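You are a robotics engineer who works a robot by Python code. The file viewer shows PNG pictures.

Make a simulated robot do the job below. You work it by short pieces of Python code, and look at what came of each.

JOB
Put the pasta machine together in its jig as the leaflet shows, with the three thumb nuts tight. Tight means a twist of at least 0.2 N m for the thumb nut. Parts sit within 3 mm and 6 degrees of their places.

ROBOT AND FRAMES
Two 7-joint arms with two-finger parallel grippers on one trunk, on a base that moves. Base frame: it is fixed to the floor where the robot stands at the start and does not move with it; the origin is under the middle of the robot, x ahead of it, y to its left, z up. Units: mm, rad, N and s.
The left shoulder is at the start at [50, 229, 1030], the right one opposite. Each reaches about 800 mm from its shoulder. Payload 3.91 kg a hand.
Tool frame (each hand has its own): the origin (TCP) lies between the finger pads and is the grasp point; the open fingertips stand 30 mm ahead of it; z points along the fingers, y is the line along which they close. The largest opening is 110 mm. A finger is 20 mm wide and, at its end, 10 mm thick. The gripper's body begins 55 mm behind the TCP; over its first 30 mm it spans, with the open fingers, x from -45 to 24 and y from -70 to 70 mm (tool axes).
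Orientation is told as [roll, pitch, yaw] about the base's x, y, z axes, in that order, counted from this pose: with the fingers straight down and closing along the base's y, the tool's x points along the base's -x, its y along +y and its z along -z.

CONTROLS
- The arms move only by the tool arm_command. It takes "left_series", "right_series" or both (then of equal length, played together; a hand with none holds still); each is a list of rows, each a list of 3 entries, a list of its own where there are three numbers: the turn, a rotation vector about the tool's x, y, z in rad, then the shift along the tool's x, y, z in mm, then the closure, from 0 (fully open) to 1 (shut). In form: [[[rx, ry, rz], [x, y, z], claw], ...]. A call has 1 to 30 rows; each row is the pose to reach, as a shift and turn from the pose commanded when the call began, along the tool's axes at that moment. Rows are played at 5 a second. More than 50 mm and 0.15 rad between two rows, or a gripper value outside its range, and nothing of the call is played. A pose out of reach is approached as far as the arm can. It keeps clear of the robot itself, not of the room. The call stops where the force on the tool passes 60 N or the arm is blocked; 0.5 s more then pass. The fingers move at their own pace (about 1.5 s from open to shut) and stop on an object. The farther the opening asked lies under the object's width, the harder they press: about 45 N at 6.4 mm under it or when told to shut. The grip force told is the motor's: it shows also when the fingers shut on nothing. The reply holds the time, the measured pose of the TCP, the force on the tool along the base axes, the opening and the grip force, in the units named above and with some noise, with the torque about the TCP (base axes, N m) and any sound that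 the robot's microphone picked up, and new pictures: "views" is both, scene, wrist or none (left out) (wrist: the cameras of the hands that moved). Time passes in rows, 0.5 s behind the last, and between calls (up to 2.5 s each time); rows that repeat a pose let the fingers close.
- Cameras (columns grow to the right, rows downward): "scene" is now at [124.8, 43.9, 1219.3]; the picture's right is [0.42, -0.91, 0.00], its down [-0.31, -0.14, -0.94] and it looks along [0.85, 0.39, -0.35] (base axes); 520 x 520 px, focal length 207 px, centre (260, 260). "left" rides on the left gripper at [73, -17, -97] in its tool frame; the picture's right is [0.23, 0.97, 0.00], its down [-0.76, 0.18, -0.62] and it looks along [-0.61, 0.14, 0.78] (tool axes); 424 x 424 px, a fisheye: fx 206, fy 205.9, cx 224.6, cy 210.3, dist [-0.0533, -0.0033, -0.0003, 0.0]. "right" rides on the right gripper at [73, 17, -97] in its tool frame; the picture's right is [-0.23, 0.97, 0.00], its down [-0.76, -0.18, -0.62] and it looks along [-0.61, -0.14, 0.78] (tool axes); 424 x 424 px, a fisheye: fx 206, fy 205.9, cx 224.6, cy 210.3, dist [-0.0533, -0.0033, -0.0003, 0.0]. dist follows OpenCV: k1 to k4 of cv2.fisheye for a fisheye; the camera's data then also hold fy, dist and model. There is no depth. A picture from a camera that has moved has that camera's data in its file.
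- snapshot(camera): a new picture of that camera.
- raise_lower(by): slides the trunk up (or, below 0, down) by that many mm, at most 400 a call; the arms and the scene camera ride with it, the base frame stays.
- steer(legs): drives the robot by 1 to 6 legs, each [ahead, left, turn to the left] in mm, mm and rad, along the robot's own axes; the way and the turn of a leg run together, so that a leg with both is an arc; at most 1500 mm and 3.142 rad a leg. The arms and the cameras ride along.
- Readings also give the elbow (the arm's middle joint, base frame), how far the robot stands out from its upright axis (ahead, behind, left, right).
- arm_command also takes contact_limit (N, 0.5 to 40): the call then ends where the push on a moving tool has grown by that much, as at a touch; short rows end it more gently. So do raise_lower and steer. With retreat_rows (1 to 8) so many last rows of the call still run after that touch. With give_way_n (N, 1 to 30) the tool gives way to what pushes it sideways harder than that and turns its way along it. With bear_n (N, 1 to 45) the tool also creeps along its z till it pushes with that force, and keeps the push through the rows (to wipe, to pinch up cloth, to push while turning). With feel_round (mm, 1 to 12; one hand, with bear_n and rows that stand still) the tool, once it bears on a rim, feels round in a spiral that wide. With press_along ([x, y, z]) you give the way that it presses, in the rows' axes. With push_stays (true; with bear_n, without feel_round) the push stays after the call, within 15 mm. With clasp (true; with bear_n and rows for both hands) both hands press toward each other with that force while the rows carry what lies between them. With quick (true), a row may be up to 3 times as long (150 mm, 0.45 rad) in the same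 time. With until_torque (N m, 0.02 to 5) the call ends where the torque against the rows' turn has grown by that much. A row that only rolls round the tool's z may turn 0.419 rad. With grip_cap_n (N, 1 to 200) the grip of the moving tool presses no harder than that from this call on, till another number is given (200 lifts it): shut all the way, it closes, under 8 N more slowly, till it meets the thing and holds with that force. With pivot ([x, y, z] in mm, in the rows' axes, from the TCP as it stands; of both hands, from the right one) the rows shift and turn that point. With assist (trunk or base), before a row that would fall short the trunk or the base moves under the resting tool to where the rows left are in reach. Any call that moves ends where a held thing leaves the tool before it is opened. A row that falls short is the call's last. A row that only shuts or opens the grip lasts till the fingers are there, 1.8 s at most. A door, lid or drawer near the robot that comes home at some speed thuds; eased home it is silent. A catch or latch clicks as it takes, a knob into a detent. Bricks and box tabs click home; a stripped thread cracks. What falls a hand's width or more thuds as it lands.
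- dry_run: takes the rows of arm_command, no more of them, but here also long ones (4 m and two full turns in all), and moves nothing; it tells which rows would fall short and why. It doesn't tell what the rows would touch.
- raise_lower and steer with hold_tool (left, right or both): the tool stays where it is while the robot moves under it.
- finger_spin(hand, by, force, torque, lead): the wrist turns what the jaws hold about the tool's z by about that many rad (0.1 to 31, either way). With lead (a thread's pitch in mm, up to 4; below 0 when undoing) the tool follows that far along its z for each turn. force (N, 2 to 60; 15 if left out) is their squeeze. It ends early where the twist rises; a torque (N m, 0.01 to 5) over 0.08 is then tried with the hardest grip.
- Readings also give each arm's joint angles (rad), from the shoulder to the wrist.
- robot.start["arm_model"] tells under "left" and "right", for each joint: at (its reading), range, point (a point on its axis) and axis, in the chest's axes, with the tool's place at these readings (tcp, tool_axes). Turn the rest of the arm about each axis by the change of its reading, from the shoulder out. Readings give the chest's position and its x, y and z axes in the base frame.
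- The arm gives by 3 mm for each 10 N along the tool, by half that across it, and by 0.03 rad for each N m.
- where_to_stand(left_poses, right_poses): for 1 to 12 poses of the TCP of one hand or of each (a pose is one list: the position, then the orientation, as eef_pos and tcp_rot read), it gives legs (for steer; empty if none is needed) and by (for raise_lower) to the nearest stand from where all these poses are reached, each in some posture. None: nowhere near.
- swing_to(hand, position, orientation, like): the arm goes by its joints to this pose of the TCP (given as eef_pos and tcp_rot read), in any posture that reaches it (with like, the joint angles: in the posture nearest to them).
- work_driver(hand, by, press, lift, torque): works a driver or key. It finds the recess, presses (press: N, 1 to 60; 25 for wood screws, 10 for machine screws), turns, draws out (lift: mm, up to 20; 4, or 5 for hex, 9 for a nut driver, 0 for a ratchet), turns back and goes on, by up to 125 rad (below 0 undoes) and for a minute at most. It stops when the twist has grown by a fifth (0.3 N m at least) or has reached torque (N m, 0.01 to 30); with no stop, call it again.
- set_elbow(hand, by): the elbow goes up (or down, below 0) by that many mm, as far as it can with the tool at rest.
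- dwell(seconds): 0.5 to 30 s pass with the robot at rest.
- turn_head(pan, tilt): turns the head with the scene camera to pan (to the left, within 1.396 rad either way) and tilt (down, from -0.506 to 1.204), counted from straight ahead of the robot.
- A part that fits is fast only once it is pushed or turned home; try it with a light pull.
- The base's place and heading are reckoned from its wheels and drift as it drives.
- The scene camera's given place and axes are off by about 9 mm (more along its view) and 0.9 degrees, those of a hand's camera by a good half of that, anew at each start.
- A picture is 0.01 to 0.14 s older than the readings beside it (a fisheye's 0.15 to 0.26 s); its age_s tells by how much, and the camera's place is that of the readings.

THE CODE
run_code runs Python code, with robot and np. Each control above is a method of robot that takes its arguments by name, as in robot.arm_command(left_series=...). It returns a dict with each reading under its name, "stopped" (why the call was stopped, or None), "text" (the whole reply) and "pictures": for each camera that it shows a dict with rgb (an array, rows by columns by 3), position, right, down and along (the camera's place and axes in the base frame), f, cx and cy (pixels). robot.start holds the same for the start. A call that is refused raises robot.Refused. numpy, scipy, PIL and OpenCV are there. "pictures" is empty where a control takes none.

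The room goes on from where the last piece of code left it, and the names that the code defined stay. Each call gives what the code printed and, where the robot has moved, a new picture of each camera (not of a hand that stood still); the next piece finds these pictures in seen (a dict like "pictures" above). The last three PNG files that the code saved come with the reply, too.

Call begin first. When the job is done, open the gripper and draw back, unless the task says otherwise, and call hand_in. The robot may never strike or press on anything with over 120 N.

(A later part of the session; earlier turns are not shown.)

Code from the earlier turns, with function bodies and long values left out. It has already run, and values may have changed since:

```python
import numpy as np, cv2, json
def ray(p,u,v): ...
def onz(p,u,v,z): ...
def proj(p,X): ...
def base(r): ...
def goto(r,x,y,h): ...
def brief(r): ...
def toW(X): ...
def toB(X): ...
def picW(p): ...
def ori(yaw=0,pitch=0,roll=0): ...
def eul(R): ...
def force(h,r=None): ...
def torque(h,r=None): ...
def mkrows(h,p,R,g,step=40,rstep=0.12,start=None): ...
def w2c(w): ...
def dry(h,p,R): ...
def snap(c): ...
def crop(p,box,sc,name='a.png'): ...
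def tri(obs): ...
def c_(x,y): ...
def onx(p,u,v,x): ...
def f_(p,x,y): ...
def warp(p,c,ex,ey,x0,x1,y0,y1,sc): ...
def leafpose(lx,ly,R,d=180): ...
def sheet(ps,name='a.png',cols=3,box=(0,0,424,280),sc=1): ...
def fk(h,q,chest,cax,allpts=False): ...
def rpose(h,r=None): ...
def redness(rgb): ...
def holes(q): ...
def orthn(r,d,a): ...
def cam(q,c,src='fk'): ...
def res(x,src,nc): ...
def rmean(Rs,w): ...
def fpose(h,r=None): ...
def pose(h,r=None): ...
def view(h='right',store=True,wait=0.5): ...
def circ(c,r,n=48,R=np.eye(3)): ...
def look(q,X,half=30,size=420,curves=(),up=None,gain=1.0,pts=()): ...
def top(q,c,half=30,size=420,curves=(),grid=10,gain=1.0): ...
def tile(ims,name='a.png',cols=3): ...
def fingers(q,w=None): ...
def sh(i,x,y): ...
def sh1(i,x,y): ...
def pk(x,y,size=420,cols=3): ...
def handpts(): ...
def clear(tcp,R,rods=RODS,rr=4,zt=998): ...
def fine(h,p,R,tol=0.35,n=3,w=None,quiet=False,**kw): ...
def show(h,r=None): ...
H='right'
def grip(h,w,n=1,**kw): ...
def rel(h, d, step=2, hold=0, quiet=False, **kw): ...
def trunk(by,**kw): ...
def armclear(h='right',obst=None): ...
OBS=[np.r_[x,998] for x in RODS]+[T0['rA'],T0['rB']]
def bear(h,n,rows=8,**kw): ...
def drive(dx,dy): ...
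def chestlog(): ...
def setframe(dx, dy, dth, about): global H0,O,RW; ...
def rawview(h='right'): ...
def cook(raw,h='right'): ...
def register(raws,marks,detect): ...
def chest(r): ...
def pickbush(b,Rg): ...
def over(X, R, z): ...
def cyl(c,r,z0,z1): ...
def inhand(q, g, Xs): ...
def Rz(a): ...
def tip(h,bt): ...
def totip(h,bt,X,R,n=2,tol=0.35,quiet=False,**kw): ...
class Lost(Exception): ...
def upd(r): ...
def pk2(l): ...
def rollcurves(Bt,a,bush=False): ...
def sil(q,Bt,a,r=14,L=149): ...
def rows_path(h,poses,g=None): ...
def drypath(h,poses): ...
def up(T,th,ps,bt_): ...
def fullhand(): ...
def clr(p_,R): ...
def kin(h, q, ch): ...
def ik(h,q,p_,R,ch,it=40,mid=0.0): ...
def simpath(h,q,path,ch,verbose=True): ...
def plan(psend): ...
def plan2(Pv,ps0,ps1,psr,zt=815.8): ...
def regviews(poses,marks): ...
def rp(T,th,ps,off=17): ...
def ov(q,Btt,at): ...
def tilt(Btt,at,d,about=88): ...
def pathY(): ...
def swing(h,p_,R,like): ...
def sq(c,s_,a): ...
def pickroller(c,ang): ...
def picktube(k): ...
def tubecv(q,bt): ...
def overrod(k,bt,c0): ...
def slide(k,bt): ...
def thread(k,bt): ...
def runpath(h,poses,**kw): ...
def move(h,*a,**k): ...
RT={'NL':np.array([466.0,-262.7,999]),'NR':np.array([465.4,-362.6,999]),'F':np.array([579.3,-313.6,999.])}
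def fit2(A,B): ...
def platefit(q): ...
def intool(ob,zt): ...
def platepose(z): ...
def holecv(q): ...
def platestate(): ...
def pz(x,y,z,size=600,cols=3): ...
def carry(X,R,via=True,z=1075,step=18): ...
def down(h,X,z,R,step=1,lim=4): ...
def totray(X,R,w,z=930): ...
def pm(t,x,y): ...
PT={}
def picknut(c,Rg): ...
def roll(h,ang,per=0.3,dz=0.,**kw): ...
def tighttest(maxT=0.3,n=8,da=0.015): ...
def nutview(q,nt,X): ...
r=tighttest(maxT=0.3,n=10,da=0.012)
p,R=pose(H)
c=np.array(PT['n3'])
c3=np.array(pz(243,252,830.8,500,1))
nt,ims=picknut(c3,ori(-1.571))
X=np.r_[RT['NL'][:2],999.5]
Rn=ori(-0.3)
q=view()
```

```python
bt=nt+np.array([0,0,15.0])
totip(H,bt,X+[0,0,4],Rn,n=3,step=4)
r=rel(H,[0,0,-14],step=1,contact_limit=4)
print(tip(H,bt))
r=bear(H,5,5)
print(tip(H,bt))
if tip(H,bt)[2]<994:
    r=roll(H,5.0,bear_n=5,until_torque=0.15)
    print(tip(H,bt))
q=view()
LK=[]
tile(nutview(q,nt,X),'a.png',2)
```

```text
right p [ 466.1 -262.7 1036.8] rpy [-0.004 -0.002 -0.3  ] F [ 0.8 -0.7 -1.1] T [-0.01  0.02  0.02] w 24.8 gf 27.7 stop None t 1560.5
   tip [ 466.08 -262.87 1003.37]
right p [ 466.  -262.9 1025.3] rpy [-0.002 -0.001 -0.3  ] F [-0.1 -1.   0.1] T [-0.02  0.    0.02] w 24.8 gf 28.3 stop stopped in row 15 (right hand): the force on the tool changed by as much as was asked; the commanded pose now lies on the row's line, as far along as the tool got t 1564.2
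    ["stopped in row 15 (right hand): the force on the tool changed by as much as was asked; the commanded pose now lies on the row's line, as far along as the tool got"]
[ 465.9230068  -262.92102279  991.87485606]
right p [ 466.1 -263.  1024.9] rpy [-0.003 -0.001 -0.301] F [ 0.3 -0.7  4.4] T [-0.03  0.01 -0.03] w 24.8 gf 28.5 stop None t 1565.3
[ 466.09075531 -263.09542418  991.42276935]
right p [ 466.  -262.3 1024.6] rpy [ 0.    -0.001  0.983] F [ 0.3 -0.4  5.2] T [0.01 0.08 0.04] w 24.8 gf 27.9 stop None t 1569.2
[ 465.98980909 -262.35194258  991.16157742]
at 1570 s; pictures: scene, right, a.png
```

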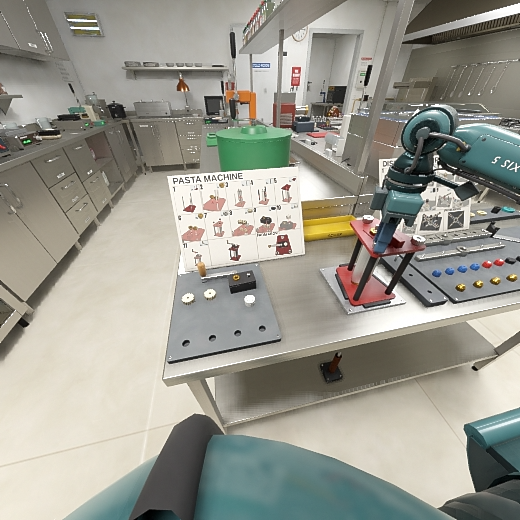

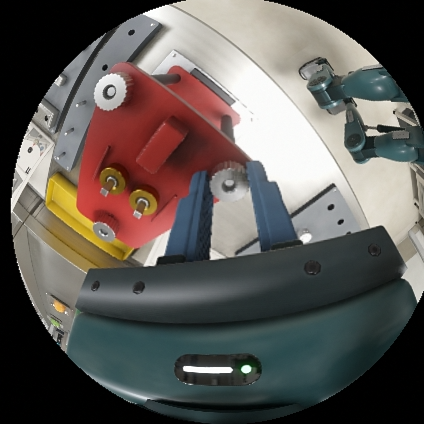

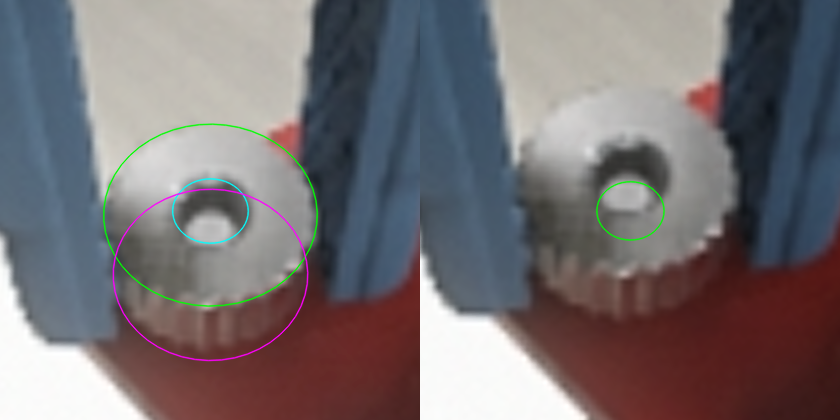

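```python
for i in range(3):
    r=robot.finger_spin(hand='right',by=15,force=15,torque=0.3,lead=1.25)
    upd(r); show(H,r)
    if r['stopped']: break
    if pose(H)[0][2]<1022.5:
        grip(H,39,1); rel(H,[0,0,1.5],step=1.5)
```

```text
right p [ 465.8 -261.8 1021.8] rpy [ 0.006 -0.007  1.896] F [-0.1 -0.4  0.6] T [-0.02 -0.02 -0.03] w 40.1 gf 0.0 stop the twist at the wrist rose to the torque asked for t 1643.1
    ['fingers rolled: 14.608', 'strokes: 8', 'stopped: the twist at the wrist rose to the torque asked for']
at 1643 s; pictures: scene, right
```

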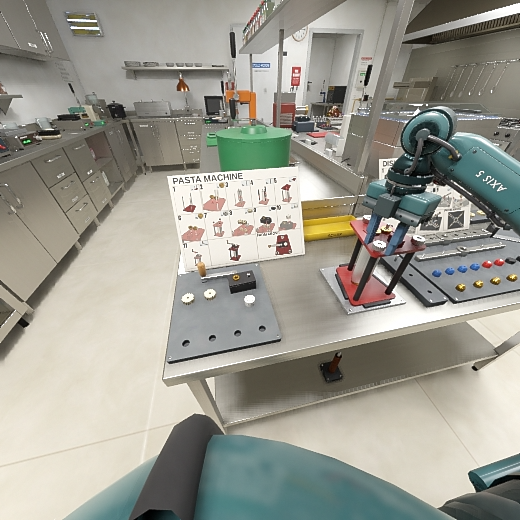

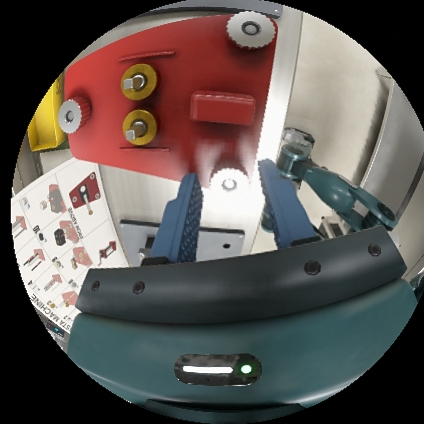

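```python
r=tighttest(maxT=0.3,n=10,da=0.012)
grip(H,42,3)
p,R=pose(H)
move(H,[p[0],p[1],1062],R,quiet=True)
move(H,[490,-290,1062],ori(-3.1),rstep=0.14,quiet=True)
for k,yaw in [('F',-3.1),('NR',-3.1)]:
    X=RT[k]
    move(H,[X[0],X[1],1062],ori(yaw),quiet=True)
    fine(H,[X[0],X[1],1040],ori(yaw),step=8,quiet=True)
    fine(H,[X[0],X[1],1022.5],ori(yaw),step=3,contact_limit=5)
    print(k)
    r=tighttest(maxT=0.29,n=10,da=0.012)
    grip(H,42,3)
    p,R=pose(H)
    move(H,[p[0],p[1],1062],R,quiet=True)
```

```text
right p [ 465.6 -262.  1021.8] rpy [ 0.007 -0.006  1.896] F [ 0.5 -0.8 -0.2] T [ 0.01 -0.01  0.01] w 23.1 gf 44.9 stop None t 1644.3
w 23.1 gf 44.8 T0 [-0.04  0.02  0.  ] F [0.6, 0.7, -0.2]
0 dyaw -0.007 T [ 0.01 -0.01  0.18] F [0.1, 0.7, 0.2]
1 dyaw -0.018 T [ 0.03 -0.02  0.14] F [0.4, -0.3, 0.8]
2 dyaw -0.033 T [0.02 0.03 0.13] F [0.4, -0.8, -0.3]
3 dyaw -0.043 T [0.01 0.01 0.22] F [0.0, -1.0, -0.7]
4 dyaw -0.057 T [0.01 0.05 0.22] F [-1.3, -0.2, -0.3]
5 dyaw -0.068 T [0.04 0.   0.19] F [0.8, -1.2, 0.1]
6 dyaw -0.082 T [-0.02 -0.01  0.18] F [0.1, -0.5, -0.5]
7 dyaw -0.096 T [0.01 0.03 0.15] F [-0.5, -0.5, 0.0]
8 dyaw -0.105 T [0.06 0.04 0.27] F [-1.2, -0.4, -0.2]
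9 dyaw -0.114 T [0.03 0.02 0.25] F [-1.4, -1.9, -1.4]
right p [ 465.6 -262.3 1022.6] rpy [ 0.007 -0.     1.771] F [-0.1  0.5 -0.2] T [ 0.02  0.05 -0.02] w 42.3 gf 0.1 stop None t 1653.2
right p [ 579.7 -313.7 1023. ] rpy [ 0.002 -0.003 -3.098] F [-0.5 -0.4  0. ] T [-0.01 -0.01 -0.03] w 42.3 gf 0.0 stop None t 1663.7
F
right p [ 579.7 -313.4 1023.1] rpy [-0.    -0.004 -3.099] F [ 0.1  0.7 -0.5] T [0.06 0.01 0.  ] w 23.2 gf 44.9 stop None t 1664.9
w 23.2 gf 45.2 T0 [-0.01  0.04 -0.01] F [-1.5, -0.7, 0.3]
0 dyaw -0.004 T [0.02 0.04 0.16] F [-0.7, -0.3, -0.1]
1 dyaw -0.016 T [0.03 0.05 0.2 ] F [-2.2, 2.5, 0.1]
2 dyaw -0.026 T [0.04 0.02 0.26] F [-0.2, 1.3, -0.2]
3 dyaw -0.034 T [-0.01 -0.02  0.27] F [-0.9, 0.2, 0.0]
4 dyaw -0.044 T [0.   0.04 0.25] F [-0.7, 0.0, -0.6]
5 dyaw -0.056 T [ 0.   -0.07  0.33] F [-1.5, -1.6, -0.2]
right p [ 579.  -314.3 1022.9] rpy [ 0.    -0.002  3.117] F [ 0.1 -0.3  1.1] T [-0.01  0.03 -0.04] w 41.9 gf 0.0 stop None t 1669.6
right p [ 464.6 -363.6 1022.5] rpy [-0.005 -0.002 -3.098] F [-0.1  0.8  0.5] T [-0.02 -0.02 -0.02] w 41.9 gf 0.0 stop None t 1677.5
NR
right p [ 464.3 -363.3 1023.1] rpy [-0.006 -0.001 -3.1  ] F [ 0.9  2.6 -0.7] T [0.03 0.01 0.09] w 23.6 gf 44.7 stop None t 1678.7
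w 23.6 gf 44.8 T0 [-0.08  0.02  0.05] F [-1.5, -1.9, 0.9]
0 dyaw -0.005 T [-0.02 -0.01  0.18] F [-1.9, -1.0, 0.1]
1 dyaw -0.014 T [-0.01 -0.01  0.22] F [-1.3, -1.5, 0.0]
2 dyaw -0.023 T [0.01 0.02 0.32] F [-2.9, -1.4, 0.6]
right p [ 464.7 -363.8 1022.7] rpy [-0.005 -0.001 -3.139] F [ 0.7 -0.8 -0.3] T [-0.01 -0.01  0.01] w 41.3 gf 0.1 stop None t 1682.1
at 1683 s; pictures: scene, right
```

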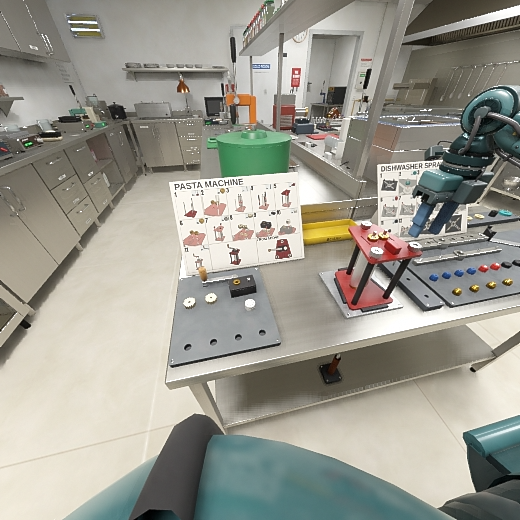

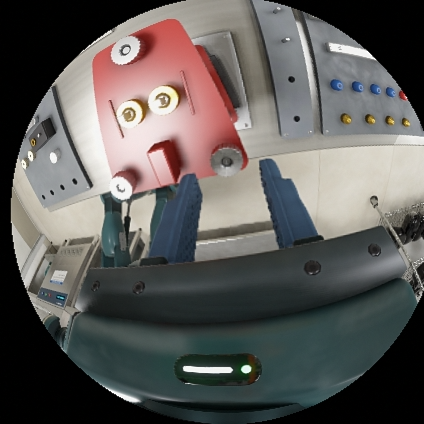

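```python
def snug(k,yaw,tq=0.36):
    X=RT[k]
    move(H,[X[0],X[1],1062],ori(yaw),quiet=True)
    fine(H,[X[0],X[1],1040],ori(yaw),step=8,quiet=True)
    fine(H,[X[0],X[1],1022.0],ori(yaw),step=3,contact_limit=5)
    grip(H,0,3,grip_cap_n=200)
    y0=None
    for i in range(14):
        r=robot.dwell(seconds=0.5) if i==0 else r
        if y0 is None: y0=r['right_tcp_rot'][2]
        r=robot.arm_command(right_series=[[[0,0,0.01*j],[0,0,0],1.0] for j in (1,2,3,4)],until_torque=0.3); upd(r)
        T=np.array(r['right_torque'])
        print(i,'dyaw',round((r['right_tcp_rot'][2]-y0+np.pi)%(2*np.pi)-np.pi,4),'T',T,'F',r['right_contact_force'],(r['stopped'] or '')[:60])
        if T[2]>tq: break
    r=robot.dwell(seconds=1.0); upd(r); print('after 1 s',r['right_torque'])
    return r
r=snug('NL',-3.1)
```

```text
right p [ 465.1 -262.8 1021.8] rpy [-0.003 -0.001 -3.105] F [ 0.7  0.7 -0.8] T [0.01 0.02 0.  ] w 41.3 gf 0.1 stop None t 1689.6
right p [ 465.1 -263.2 1022.4] rpy [-0.002 -0.001 -3.105] F [-0.7 -0.1  1.2] T [-0.01  0.01  0.04] w 24.2 gf 44.6 stop None t 1690.8
0 dyaw -0.033 T [ 0.03 -0.03  0.26] F [0.8, -2.3, 0.2] 
1 dyaw -0.066 T [0.02 0.02 0.33] F [-1.8, -2.1, -0.9] 
2 dyaw -0.109 T [0.01 0.1  0.3 ] F [1.2, 0.3, 0.0] 
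3 dyaw -0.148 T [0.   0.03 0.31] F [-3.0, -1.2, -0.4] 
4 dyaw -0.183 T [ 0.02 -0.03  0.34] F [-2.9, -1.6, 0.5] 
5 dyaw -0.227 T [-0.01 -0.03  0.33] F [-2.2, -1.3, 0.0] 
6 dyaw -0.272 T [0.02 0.01 0.32] F [-3.1, -1.2, 0.6] 
7 dyaw -0.304 T [-0.01 -0.04  0.35] F [-3.0, -1.9, 0.4] 
8 dyaw -0.346 T [-0.01 -0.03  0.33] F [-3.0, -2.2, 0.3] 
9 dyaw -0.387 T [-0.03  0.    0.29] F [-3.0, -1.0, -0.6] 
10 dyaw -0.424 T [ 0.02 -0.01  0.39] F [-2.5, -1.2, 0.3] 
after 1 s [0.0, -0.03, 0.11]
at 1704 s; pictures: scene, right
```

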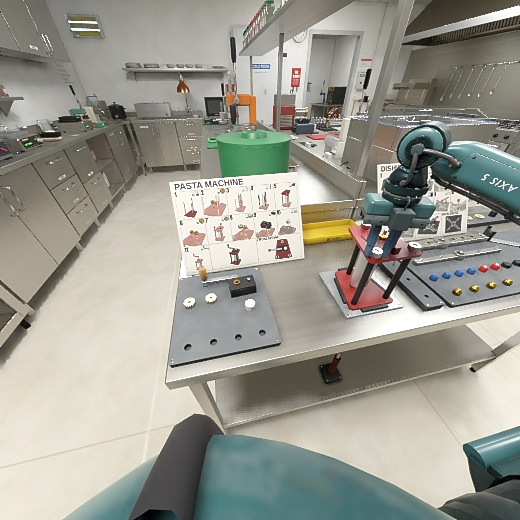

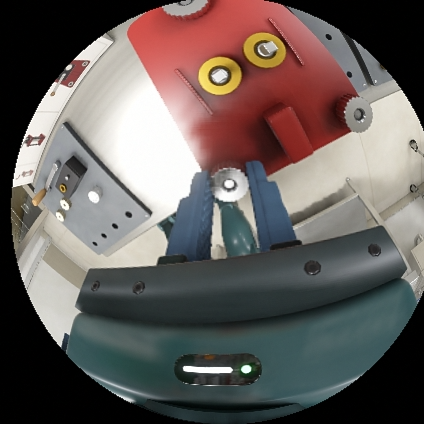

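```python
print(r['text'][-400:])
for i in range(2):
    r=robot.arm_command(right_series=[[[0,0,0.01*j],[0,0,0],1.0] for j in (1,2,3)],until_torque=0.3); upd(r); show(H,r)
for i in range(4):
    r=robot.dwell(seconds=0.5); upd(r); print(r['clock'],r['right_torque'],r['right_tcp_rot'])
```

```text
[1.55, 1.178, -1.279, 1.796, -1.513, 1.838, 1.014]
right_elbow: [1408.1, 471.4, 1131.1]
trunk travel left (down, up): [-347.0, 156.0]
robot x, y, heading: [1113.0, 20.2, 2.209]
stands out: [520.0, 295.0, 584.0, 573.0]
chest position: [1112.8, 18.8, 1129.5]
chest axes: [[-0.5985, 0.8011, -0.0001], [-0.8011, -0.5985, -0.0003], [-0.0003, -0.0001, 1.0]]
head pan, tilt: [-0.201, 0.698]
stops so far: 1
right p [ 465.2 -261.7 1022.2] rpy [-0.002 -0.002  2.728] F [1.4 2.6 0.5] T [0.01 0.   0.39] w 24.3 gf 44.9 stop None t 1704.7
right p [ 465.2 -261.7 1022.2] rpy [-0.001 -0.001  2.7  ] F [ 1.5  3.5 -0.5] T [0.   0.02 0.37] w 24.3 gf 44.7 stop None t 1705.5
1706.0 [0.0, 0.0, 0.29] [-0.001, -0.003, -1.375]
1706.5 [-0.01, 0.01, 0.14] [0.0, -0.001, -1.379]
1707.0 [0.01, -0.03, 0.13] [0.0, -0.001, -1.379]
1707.5 [-0.03, -0.05, 0.16] [0.0, -0.001, -1.381]
at 1708 s; pictures: scene, right
```

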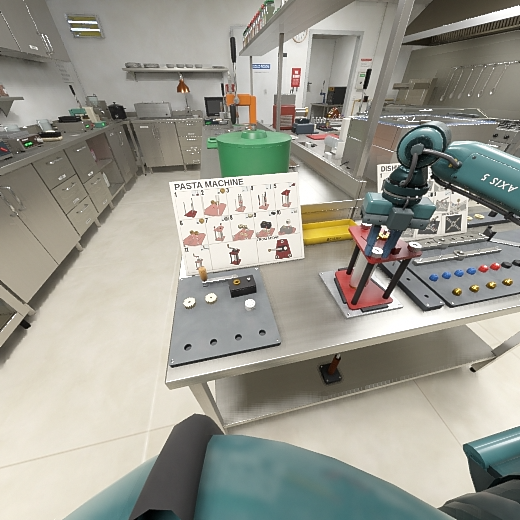

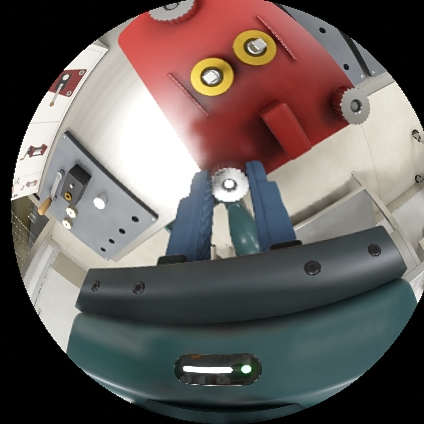

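```python
def leave():
    grip(H,42,3)
    p,R=pose(H)
    move(H,[p[0],p[1],1062],R,quiet=True)
leave()
RT['NR']=np.array([464.6,-363.4]); RT['F']=np.array([579.3,-314.0])
r=snug('NR',-3.1,tq=0.35); leave()
r=snug('F',-3.1,tq=0.35); leave()
```

```text
right p [ 465.4 -263.  1022. ] rpy [-0.002 -0.002  2.684] F [-0.3 -0.7  0.1] T [ 0.02 -0.01  0.  ] w 42.1 gf 0.1 stop None t 1708.5
right p [ 464.8 -364.  1022.6] rpy [ 0.001  0.006 -3.108] F [ 0.2 -0.4  0.5] T [-0.    0.01 -0.01] w 42.1 gf 0.1 stop None t 1716.7
right p [ 464.5 -362.7 1022.7] rpy [ 0.001  0.005 -3.102] F [-0.   2.4 -0.1] T [0.04 0.02 0.09] w 23.6 gf 45.0 stop None t 1717.9
0 dyaw -0.032 T [ 0.02 -0.01  0.3 ] F [-0.2, -0.6, -0.6] 
1 dyaw -0.064 T [ 0.07 -0.05  0.36] F [-0.6, -0.6, 0.6] 
after 1 s [0.01, -0.04, 0.13]
right p [ 464.7 -363.4 1022.1] rpy [0.001 0.004 3.099] F [-1.  -0.7  0.3] T [-0.02  0.   -0.02] w 41.5 gf 0.0 stop None t 1722.8
right p [ 579.2 -313.8 1022. ] rpy [ 0.001  0.003 -3.098] F [ 0.4  0.1 -0.5] T [ 0.02 -0.    0.  ] w 41.5 gf 0.0 stop None t 1731.1
right p [ 579.1 -313.5 1022. ] rpy [-0.001  0.002 -3.099] F [-0.9  1.4 -0.4] T [-0.02  0.01 -0.05] w 23.3 gf 45.2 stop None t 1732.3
0 dyaw -0.031 T [-0.01  0.02  0.15] F [-0.6, 0.3, -0.8] 
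1 dyaw -0.063 T [-0.03  0.02  0.31] F [-1.4, -2.4, -0.6] 
2 dyaw -0.107 T [ 0.   -0.01  0.31] F [-1.5, -3.0, -0.3] 
3 dyaw -0.144 T [ 0.   -0.01  0.29] F [-3.0, -1.4, -0.2] 
4 dyaw -0.186 T [0.  0.  0.3] F [-2.9, -1.6, 0.0] 
5 dyaw -0.228 T [ 0.02 -0.01  0.29] F [-1.2, 1.0, 1.6] 
6 dyaw -0.266 T [-0.03  0.04  0.34] F [-0.6, 0.5, 2.9] 
7 dyaw -0.304 T [0.01 0.01 0.37] F [-2.9, -0.3, 3.1] 
after 1 s [0.01, -0.02, 0.11]
right p [ 579.2 -314.8 1021.5] rpy [-0.001 -0.001  2.861] F [-0.8  0.6 -0.5] T [0.02 0.04 0.01] w 42.1 gf 0.0 stop None t 1743.2
at 1744 s; pictures: scene, right
```

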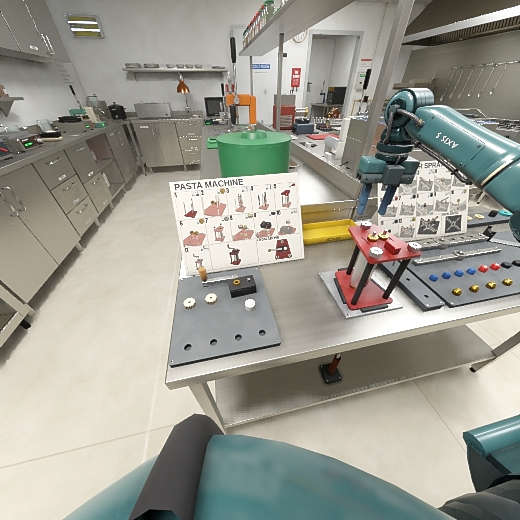

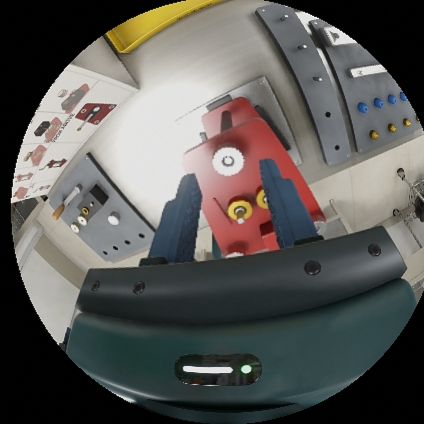

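```python
move(H,[560,-313,1062],ori(-1.7),rstep=0.14,quiet=True)
SH={'L':np.array([526.0,-299.0,1011.0]),'R':np.array([526.0,-329.0,1011.0])}
LK=[];ims=[];QS=[]
for yaw,X in [(-1.571,SH['L']),(-1.571,SH['R']),(-0.1,(SH['L']+SH['R'])/2)]:
    Rv=ori(yaw)
    move(H,over(X,Rv,1052),Rv,rstep=0.14)
    q=view(wait=1.0);QS.append(q)
for q in QS:
    for k in 'LR':
        ims.append(top(q,SH[k],12,400,curves=[sq(SH[k],6,0)],grid=0,gain=0.8))
tile(ims,'a.png',2)
```

```text
right p [ 513.8 -368.2 1053.1] rpy [ 0.004  0.006 -1.576] F [ 0.5 -0.7  0.7] T [ 0.02 -0.    0.02] w 42.1 gf 0.0 stop None t 1748.1
right p [ 513.3 -395.8 1051.8] rpy [ 0.001 -0.002 -1.57 ] F [0.3 0.4 0.3] T [-0.01 -0.   -0.02] w 42.1 gf 0.0 stop None t 1749.7
right p [ 590.5 -331.  1051.9] rpy [-0.001  0.011 -0.093] F [-0.1  0.3  0.1] T [ 0.01 -0.01 -0.01] w 42.1 gf 0.1 stop None t 1753.2
at 1754 s; pictures: scene, right, a.png
```

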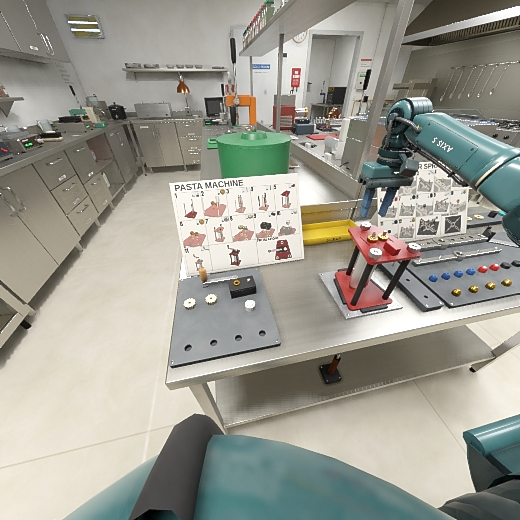

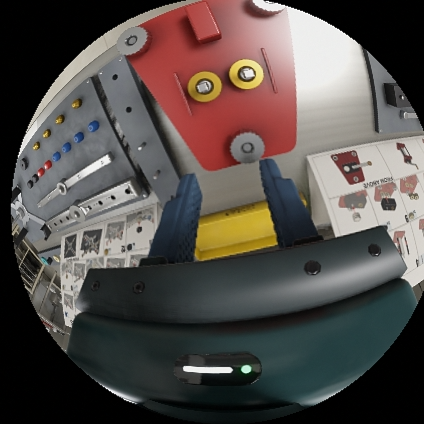

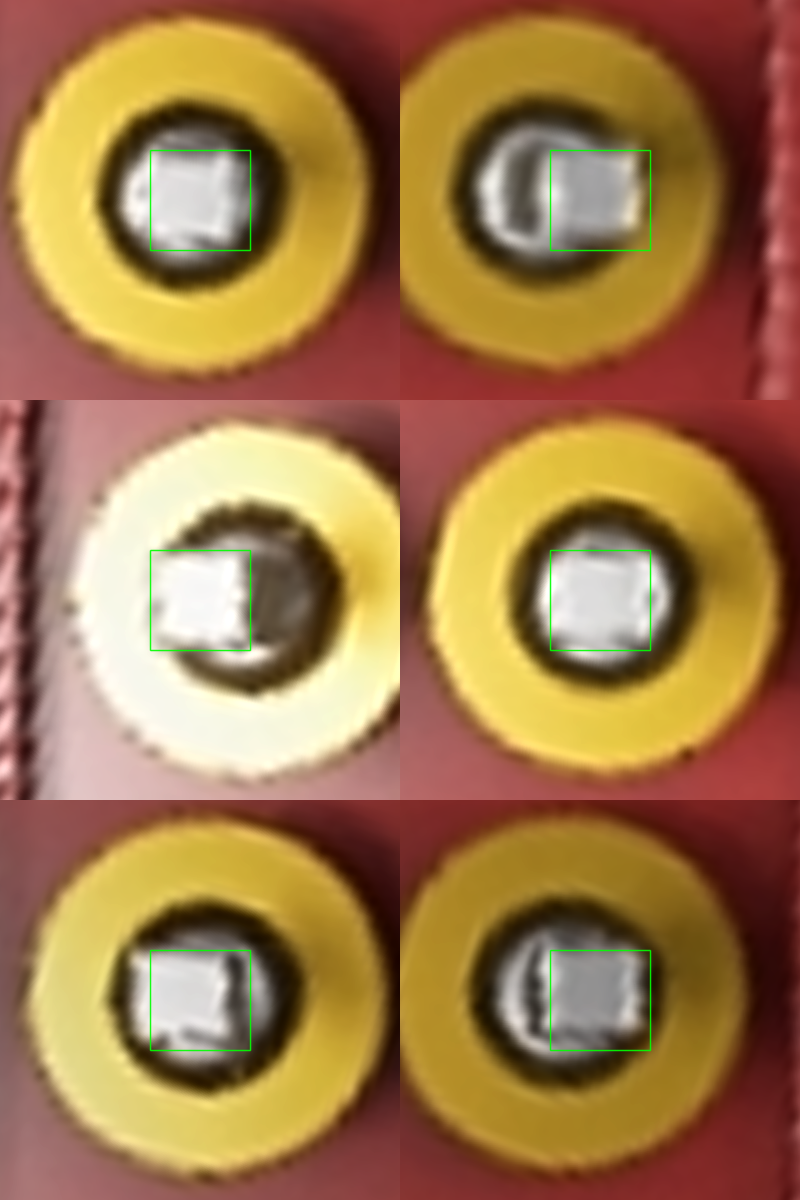

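```python
SH={'L':np.array([526.3,-298.4,1011.0]),'R':np.array([526.4,-328.6,1011.0])}
p,R=pose(H)
move(H,[560,-313,1075],ori(-1.571),rstep=0.14,quiet=True)
totray([490,140,930],ori(-1.571),42)
Rv=ori(-3.1)
print(dry(H,over(PT['g1'],Rv,930),Rv)['text'])
move(H,over(PT['g1'],Rv,930),Rv,rstep=0.14)
armclear(obst=OBS[:3])
LK=[];ims=[];QG=[]
for k in ['g1','g2']:
    X=PT[k]
    move(H,over(X,Rv,862),Rv,step=15)
    q=view(wait=1.0);QG.append(q)
for q in QG:
    for k in ['g1','g2']:
        X=PT[k]
        ims.append(top(q,X,20,500,curves=[circ(X,16.5)],grid=0,gain=0.85))
tile(ims,'a.png',2)
armclear(obst=OBS[:3])
```

```text
right p [488.7 138.1 928.5] rpy [-0.004 -0.006 -1.572] F [ 0.2 -0.4  0.4] T [ 0.03 -0.01  0.  ] w 42.1 gf 0.1 stop None t 1760.4
elbow [ 394. -145. 1135.] wrist [ 489.  139. 1119.] dist [193, 267, 285]
every row is in reach
right p [499.1 138.3 930.1] rpy [-0.003  0.004 -3.099] F [-0.3  0.1  0. ] T [-0.02 -0.02  0.02] w 42.1 gf 0.1 stop None t 1763.0
elbow [ 394. -144. 1137.] wrist [ 498.  138. 1121.] dist [196, 269, 287]
right p [495.6 137.  859.8] rpy [-0.002  0.001 -3.097] F [0.7 0.5 0.4] T [0.01 0.01 0.  ] w 42.1 gf 0.0 stop None t 1764.5
right p [494.2 194.6 861.8] rpy [ 0.007 -0.002 -3.099] F [-0.2 -0.8 -0.2] T [-0.   -0.02  0.03] w 42.1 gf 0.0 stop None t 1766.7
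elbow [ 388.  -82. 1100.] wrist [ 493.  196. 1053.] dist [221, 308, 316]
at 1768 s; pictures: scene, right, a.png
```

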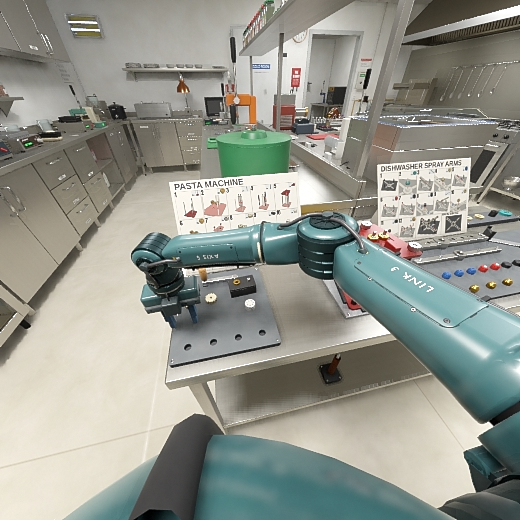

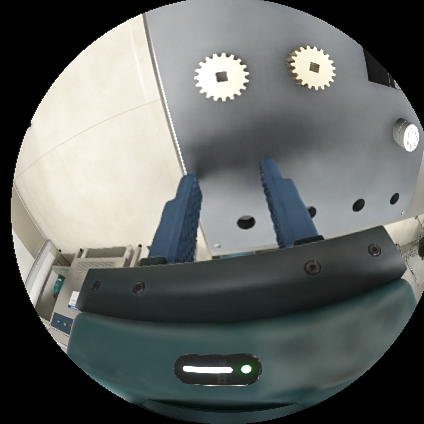

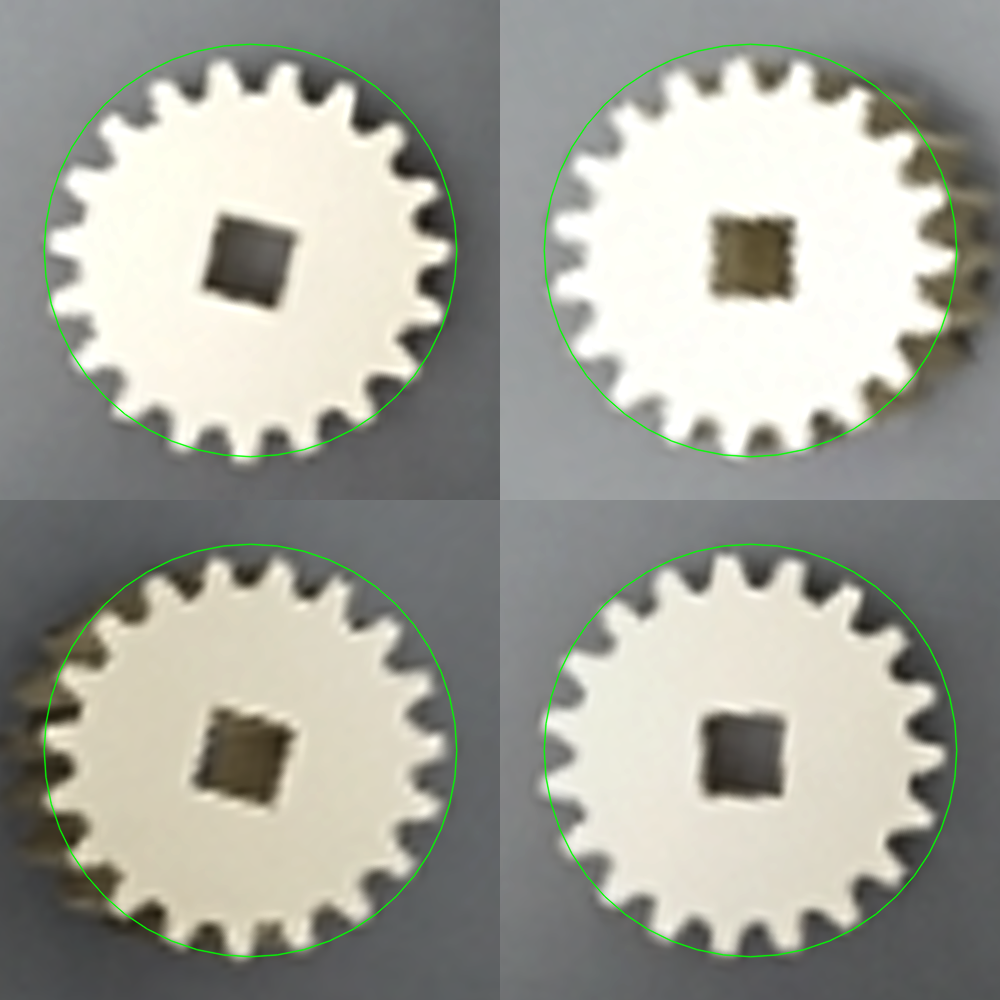

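```python
import cv2
from scipy.optimize import least_squares, minimize
from scipy import ndimage as ndi
def topimg(q,c,half=20,size=400):
    im=top(q,c,half,size,curves=(),grid=0,gain=1.0)
    LK.pop() if len(LK) else None
    return np.asarray(im).astype(float)
def gearfit(q,c,show=False):
    half=20;size=400;s=size/(2*half)
    A=topimg(q,c,half,size); g=A[...,0]*0.5+A[...,1]*0.5
    # pixel (u,v): X up, Y left
    def samp(dx,dy): return ndi.map_coordinates(g,[size/2-dx*s-0.5,size/2-dy*s-0.5],order=1)
    th=np.linspace(0,2*np.pi,360,endpoint=False)
    def cost(p):
        # root ring bright inside, tip ring dark outside
        return -(samp(p[0]+13.2*np.cos(th),p[1]+13.2*np.sin(th)).mean()+samp(p[0]+14.2*np.cos(th),p[1]+14.2*np.sin(th)).mean()-samp(p[0]+16.0*np.cos(th),p[1]+16.0*np.sin(th)).mean())
    # hole: square template
    t=np.linspace(-2.6,2.6,14)
    def cost2(p):
        a=p[2];tot=0
        for k in range(4):
            ca,sa=np.cos(a+k*np.pi/2),np.sin(a+k*np.pi/2)
            for d,sg in ((2.7,1),(3.9,-1)):
                tot+=sg*samp(p[0]+d*ca-t*sa,p[1]+d*sa+t*ca).mean()
        return tot
    best=min((minimize(cost2,[0,0,a0],method='Nelder-Mead',options=dict(initial_simplex=np.array([[0,0,a0],[.7,0,a0],[0,.7,a0],[0,0,a0+.1]]))) for a0 in(-0.25,0,0.25)),key=lambda r:r.fun).x
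    v=samp(best[0]+15.2*np.cos(th),best[1]+15.2*np.sin(th))
    F=np.fft.rfft(v-v.mean()); n=np.argmax(np.abs(F[10:30]))+10
    ph=-np.angle(F[19])/19  # tooth angle
    P=2*np.pi/19
    t0=((ph+np.pi/2-best[2])+P/2)%P-P/2+best[2]  # turn of the tooth that points to -Y
    return np.array([c[0]+best[0],c[1]+best[1],c[2]]),best[2],t0,n
for i,q in enumerate(QG):
    for k in ['g1','g2']:
        c_,a_,t_,n_=gearfit(q,PT[k]); print(i,k,c_.round(2),np.degrees(a_).round(1),np.degrees(t_).round(1),n_)
```

```text
0 g1 [564.69 127.51 828.29] -15.0 -15.7 19
0 g2 [561.81 186.21 828.62] -1.1 -0.6 19
1 g1 [565.06 127.97 828.29] -15.2 -15.5 19
1 g2 [561.97 186.96 828.62] -0.0 -0.5 19
at 1768 s; pictures: none, as the robot has not moved
```

```python
GE={'g1':(np.array([564.9,127.7,828.4]),np.radians(-15.4)),'g2':(np.array([562.0,186.6,828.4]),np.radians(-0.5))}
def pickgear(k):
    c,a=GE[k]; Rg=ori(-np.pi/2+a)
    p,R=pose(H)
    move(H,[p[0],p[1],max(p[2],925)],R,quiet=True)
    move(H,[c[0],c[1],925],Rg,w=46,rstep=0.14,quiet=True)
    fine(H,[c[0],c[1],872],Rg,step=15,quiet=True)
    q=view(wait=0.8)
    c_,a_,t_,n_=gearfit(q,c); print('seen',c_.round(2),np.degrees(a_).round(1),np.degrees(t_).round(1),n_)
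    ims=[top(q,c,20,420,curves=[circ(c,16.3),sq(c,6.6,a)],grid=0,gain=0.85)]
    r=fine(H,[c[0],c[1],848.3],Rg,step=4,contact_limit=4,tol=0.3)
    return ims
LK=[]
ims=pickgear('g1')
tile(ims,'a.png',2)
armclear(obst=OBS[:3])
```

```text
seen [565.89 127.11 828.4 ] -16.0 -15.6 19
right p [564.9 127.5 848.9] rpy [-0.001 -0.002 -1.845] F [0.7 0.1 0.4] T [0.01 0.01 0.  ] w 45.9 gf 0.0 stop None t 1777.7
elbow [ 391. -112. 1090.] wrist [ 564.  128. 1040.] dist [191, 277, 290]
at 1778 s; pictures: scene, right, a.png
```

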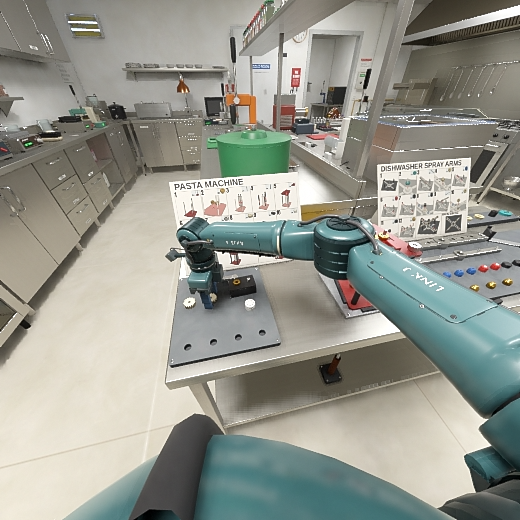

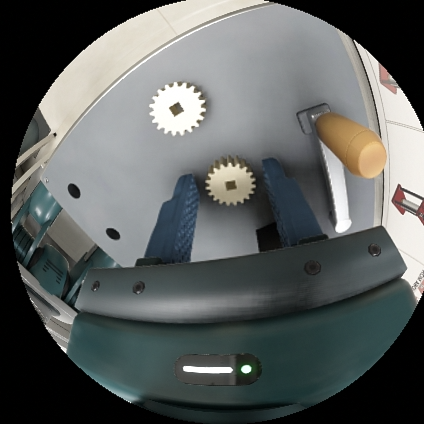

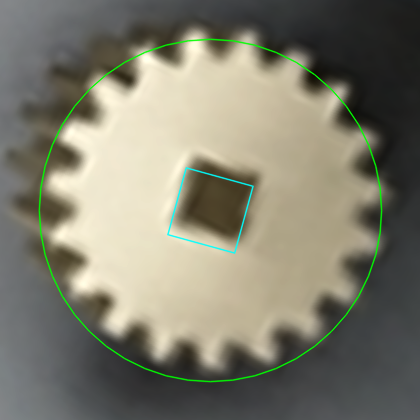

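```python
def gearinhand(q,zt):
    c0=q['tcp']+q['R']@np.array([0,0,zt])
    # top() is world aligned: only good when the tool is upright
    yaw=np.arctan2(-q['R'][1,0],-q['R'][0,0])
    c_,a_,t_,n_=gearfit(q,c0)
    gt=q['R'].T@(c_-q['tcp'])
    return gt,a_-(yaw+np.pi/2),t_-(yaw+np.pi/2),c_,a_
def takegear(k):
    q0=view(wait=0.6)
    zt=q0['tcp'][2]-828.5
    print('before',*[np.round(v,3) for v in gearinhand(q0,zt)[:3]])
    grip(H,0,3,grip_cap_n=32)
    q1=view(wait=0.6)
    zt=q1['tcp'][2]-828.5
    print('gripped',*[np.round(v,3) for v in gearinhand(q1,zt)[:3]])
    rel(H,[0,0,40],step=5)
    q2=view(wait=0.8)
    g=gearinhand(q2,zt)
    print('lifted',*[np.round(v,3) for v in g[:3]])
    ims=[]
    for q in (q1,q2):
        g_=gearinhand(q,zt)
        ims.append(top(q,g_[3],20,420,curves=[circ(g_[3],16.3),sq(g_[3],6.6,g_[4])],grid=0,gain=0.85))
    return g,zt,ims
g,zt,ims=takegear('g1')
tile(ims,'a.png',2)
```

```text
before [-0.147  0.737 20.526] 0.007 0.002
right p [564.9 127.5 848.9] rpy [-0.001 -0.002 -1.844] F [-0.1  0.3  0. ] T [-0.01  0.02  0.01] w 27.2 gf 28.6 stop None t 1779.9
gripped [-0.11   0.053 20.526] 0.023 0.003
right p [565.4 126.8 888.8] rpy [ 0.    -0.    -1.843] F [ 0.2 -0.   0.8] T [0.   0.02 0.02] w 27.2 gf 25.1 stop None t 1782.4
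lifted [-0.164  0.069 20.526] 0.02 0.006
at 1783 s; pictures: scene, right, a.png
```

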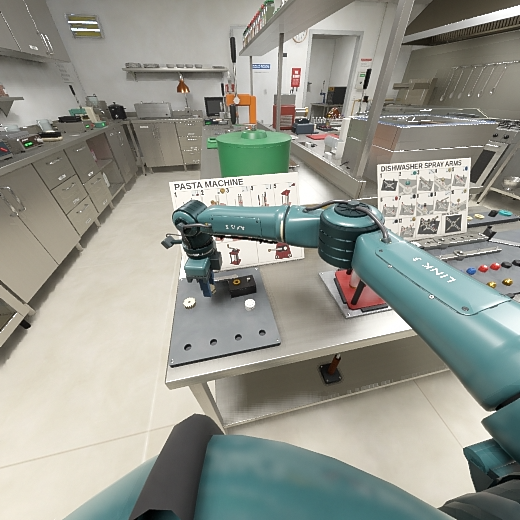

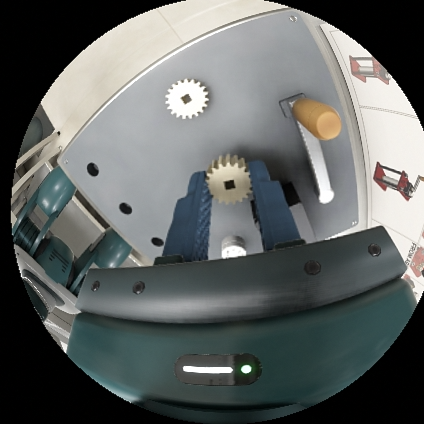

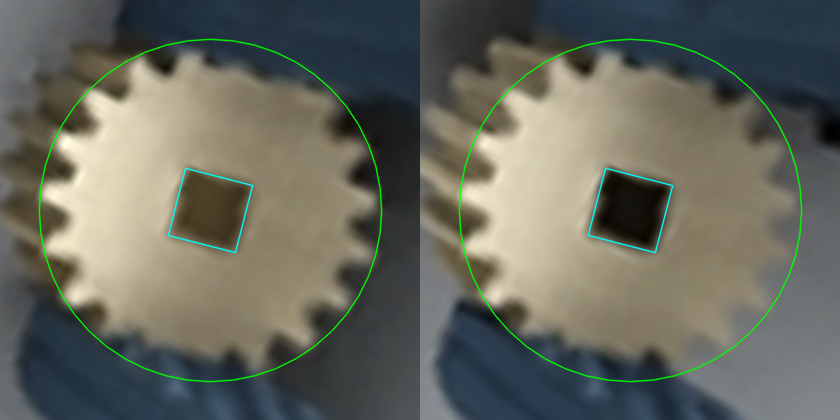

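```python
gt=g[0].copy(); ga=0.006
X=SH['L']
Rp=ori(-np.pi/2-ga+np.radians(-1.0))
carry(X,Rp,z=1075)
# stand off a little in -Y so that the camera sees the shaft past the gear
move(H,[X[0],X[1]-25,1056],Rp,step=8)
q=view(wait=1.0)
g2_=gearinhand(q,zt); print(*[np.round(v,3) for v in g2_[:3]])
LK=[]
ims=[top(q,g2_[3],20,420,curves=[circ(g2_[3],16.3),sq(g2_[3],6.6,g2_[4])],grid=0,gain=0.85),top(q,X,12,420,curves=[sq(X,5.6,0)],grid=0,gain=0.85)]
tile(ims,'a.png',2)
```

```text
right p [ 526.3 -298.5 1074.7] rpy [-0.001 -0.005 -1.592] F [0.2 1.  0.4] T [0.02 0.02 0.01] w 27.2 gf 25.3 stop None t 1790.4
right p [ 526.  -323.6 1056. ] rpy [ 0.     0.006 -1.591] F [-0.4  0.9  0.2] T [-0.03  0.01  0.02] w 27.2 gf 25.0 stop None t 1791.5
[-0.101 -0.008 20.526] -0.004 0.002
at 1792 s; pictures: scene, right, a.png
```

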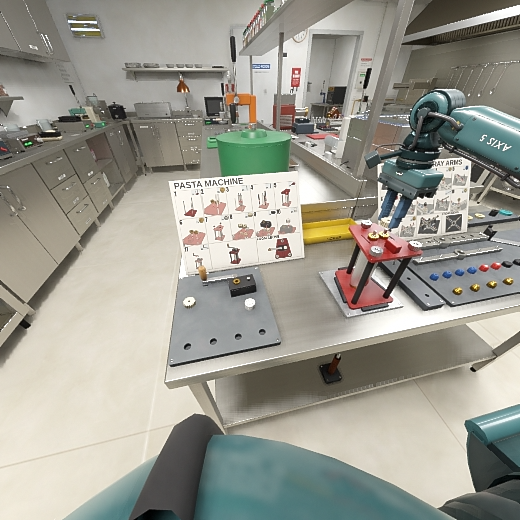

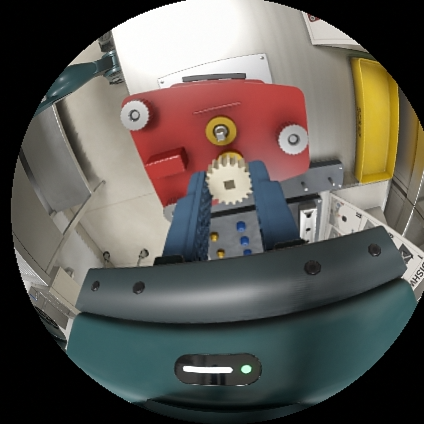

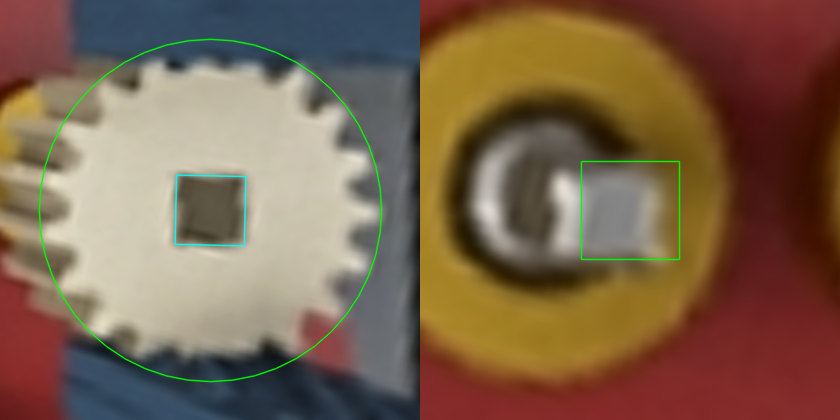

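```python
gt=np.array([-0.12,0.0,20.5]); bt=gt+[0,0,12.6]
X=np.array([526.3,-298.2,1011.0])
move(H,[X[0],X[1],1056],Rp,step=8,quiet=True)
totip(H,bt,X+[0,0,3],Rp,n=4,tol=0.25,step=3)
r=rel(H,[0,0,-8],step=1,contact_limit=3)
print(tip(H,bt))
```

```text
right p [ 526.2 -298.3 1046.4] rpy [ 0.    -0.001 -1.595] F [-0.8 -0.3 -0.2] T [-0.01 -0.01  0.01] w 27.2 gf 25.6 stop None t 1796.6
   tip [ 526.22 -298.44 1013.33]
right p [ 526.3 -299.1 1037.4] rpy [-0.002 -0.    -1.597] F [-1.   0.4  0. ] T [-0.04  0.01  0.02] w 27.2 gf 25.0 stop None t 1798.5
[ 526.21816666 -299.22671323 1004.29306979]
at 1799 s; pictures: scene, right
```

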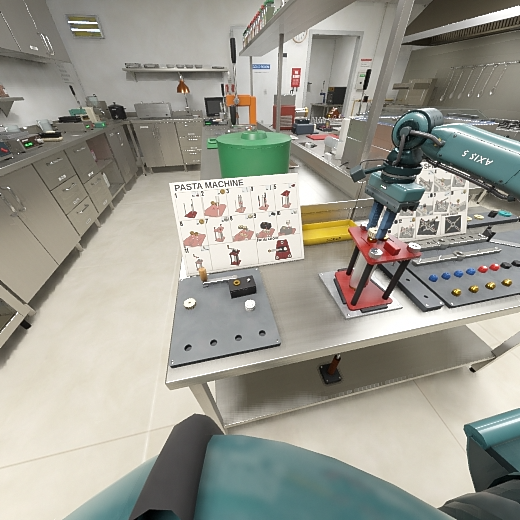

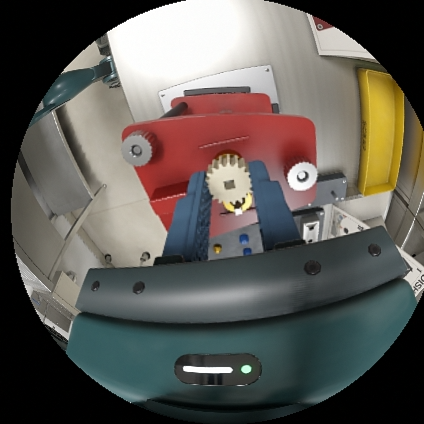

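```python
r=rel(H,[0,0.4,-10],step=1,contact_limit=3)
print(tip(H,bt))
r=bear(H,5,5)
print(tip(H,bt))
q=view(wait=0.5)
g2_=gearinhand(q,zt); print(*[np.round(v,3) for v in g2_[:4]])
LK=[]
ims=[top(q,g2_[3],20,420,curves=[circ(g2_[3],16.3),sq(g2_[3],6.6,g2_[4])],grid=0,gain=0.85),look(q,g2_[3],30,420)]
tile(ims,'a.png',2)
```

```text
right p [ 525.8 -298.1 1031.7] rpy [-0.001 -0.001 -1.596] F [ 0.1 -0.3  0.6] T [-0.01 -0.   -0.01] w 27.2 gf 24.6 stop stopped in row 11 (right hand): the force on the tool changed by as much as was asked; the commanded pose now lies on the row's line, as far along as the tool got t 1801.2
    ["stopped in row 11 (right hand): the force on the tool changed by as much as was asked; the commanded pose now lies on the row's line, as far along as the tool got"]
[ 525.74192304 -298.20814435  998.61875575]
right p [ 525.3 -299.1 1031.3] rpy [ 0.004  0.001 -1.596] F [-0.4 -0.4  6.3] T [ 0.05 -0.    0.02] w 27.2 gf 25.3 stop None t 1802.5
[ 525.45236596 -299.2206163   998.22094612]
[ 0.177 -0.062 20.526] -0.003 -0.001 [ 525.259 -298.809 1010.838]
at 1803 s; pictures: scene, right, a.png
```

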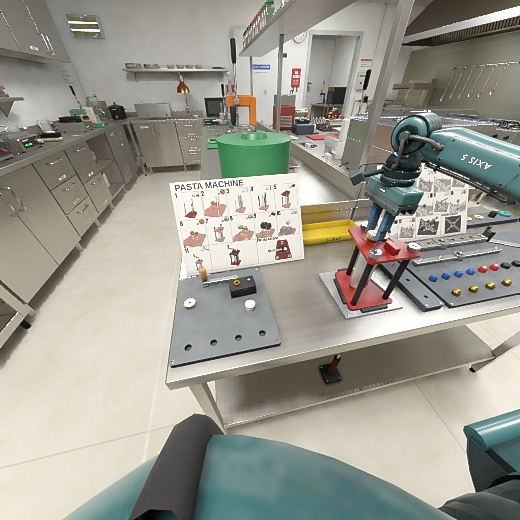

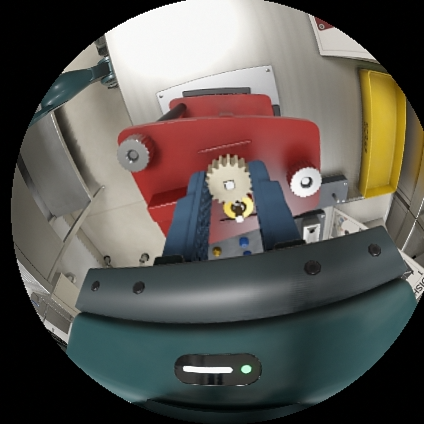

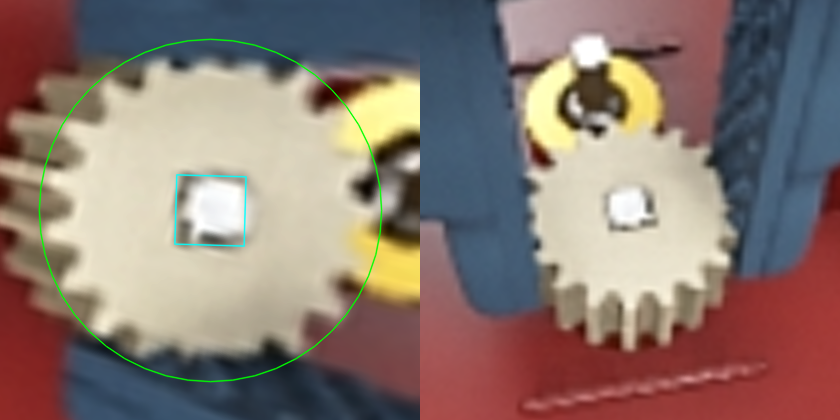

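```python
rel(H,[0.5,0.5,0.5],step=1)
grip(H,38,3)
rel(H,[0,0,25],step=5)
p,R=pose(H)
move(H,[p[0],p[1],1075],R,quiet=True)
q=view(wait=0.6)
cL,aL,tL,n_=gearfit(q,np.array([526.2,-298.4,1010.7])); print(cL.round(2),np.degrees([aL,tL]).round(1))
LK=[]
im0=top(q,[526.2,-313.4,1010.7],35,420,curves=[circ(cL,16.3)],grid=0,gain=0.85)
c,a=GE['g2']
totray([c[0],c[1],930],ori(-1.571),46)
ims=pickgear('g2')
tile([im0]+ims,'a.png',2)
armclear(obst=OBS[:3])
```

```text
right p [ 526.5 -298.4 1031.4] rpy [ 0.002  0.001 -1.595] F [-0.1  0.5  4.2] T [-0.01  0.03  0.03] w 27.2 gf 24.6 stop None t 1803.4
right p [ 526.6 -298.2 1029.7] rpy [ 0.004  0.001 -1.595] F [-0.1 -0.2 -0.3] T [ 0.01 -0.02 -0.02] w 38.3 gf 0.1 stop None t 1804.4
right p [ 526.3 -298.3 1055.4] rpy [ 0.003  0.001 -1.595] F [-0.2 -0.5 -0.8] T [ 0.03 -0.01  0.  ] w 38.3 gf 0.0 stop None t 1805.8
[ 525.33 -297.48 1010.7 ] [-2.6 -1.6]
right p [560.2 186.7 932.3] rpy [-0.003  0.    -1.571] F [-0.3  1.3 -0.1] T [ 0.04 -0.02 -0.01] w 46.5 gf 0.1 stop None t 1811.1
elbow [ 384.  -57. 1132.] wrist [ 560.  187. 1123.] dist [258, 343, 348]
seen [562.82 185.89 828.4 ] 1.3 -0.4 19
right p [561.2 187.1 849.2] rpy [ 0.    -0.    -1.575] F [-0.3 -0.4 -0.7] T [ 0.    0.   -0.04] w 46.5 gf 0.1 stop None t 1819.4
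elbow [ 378.  -46. 1088.] wrist [ 560.  187. 1040.] dist [250, 340, 346]
at 1819 s; pictures: scene, right, a.png
```

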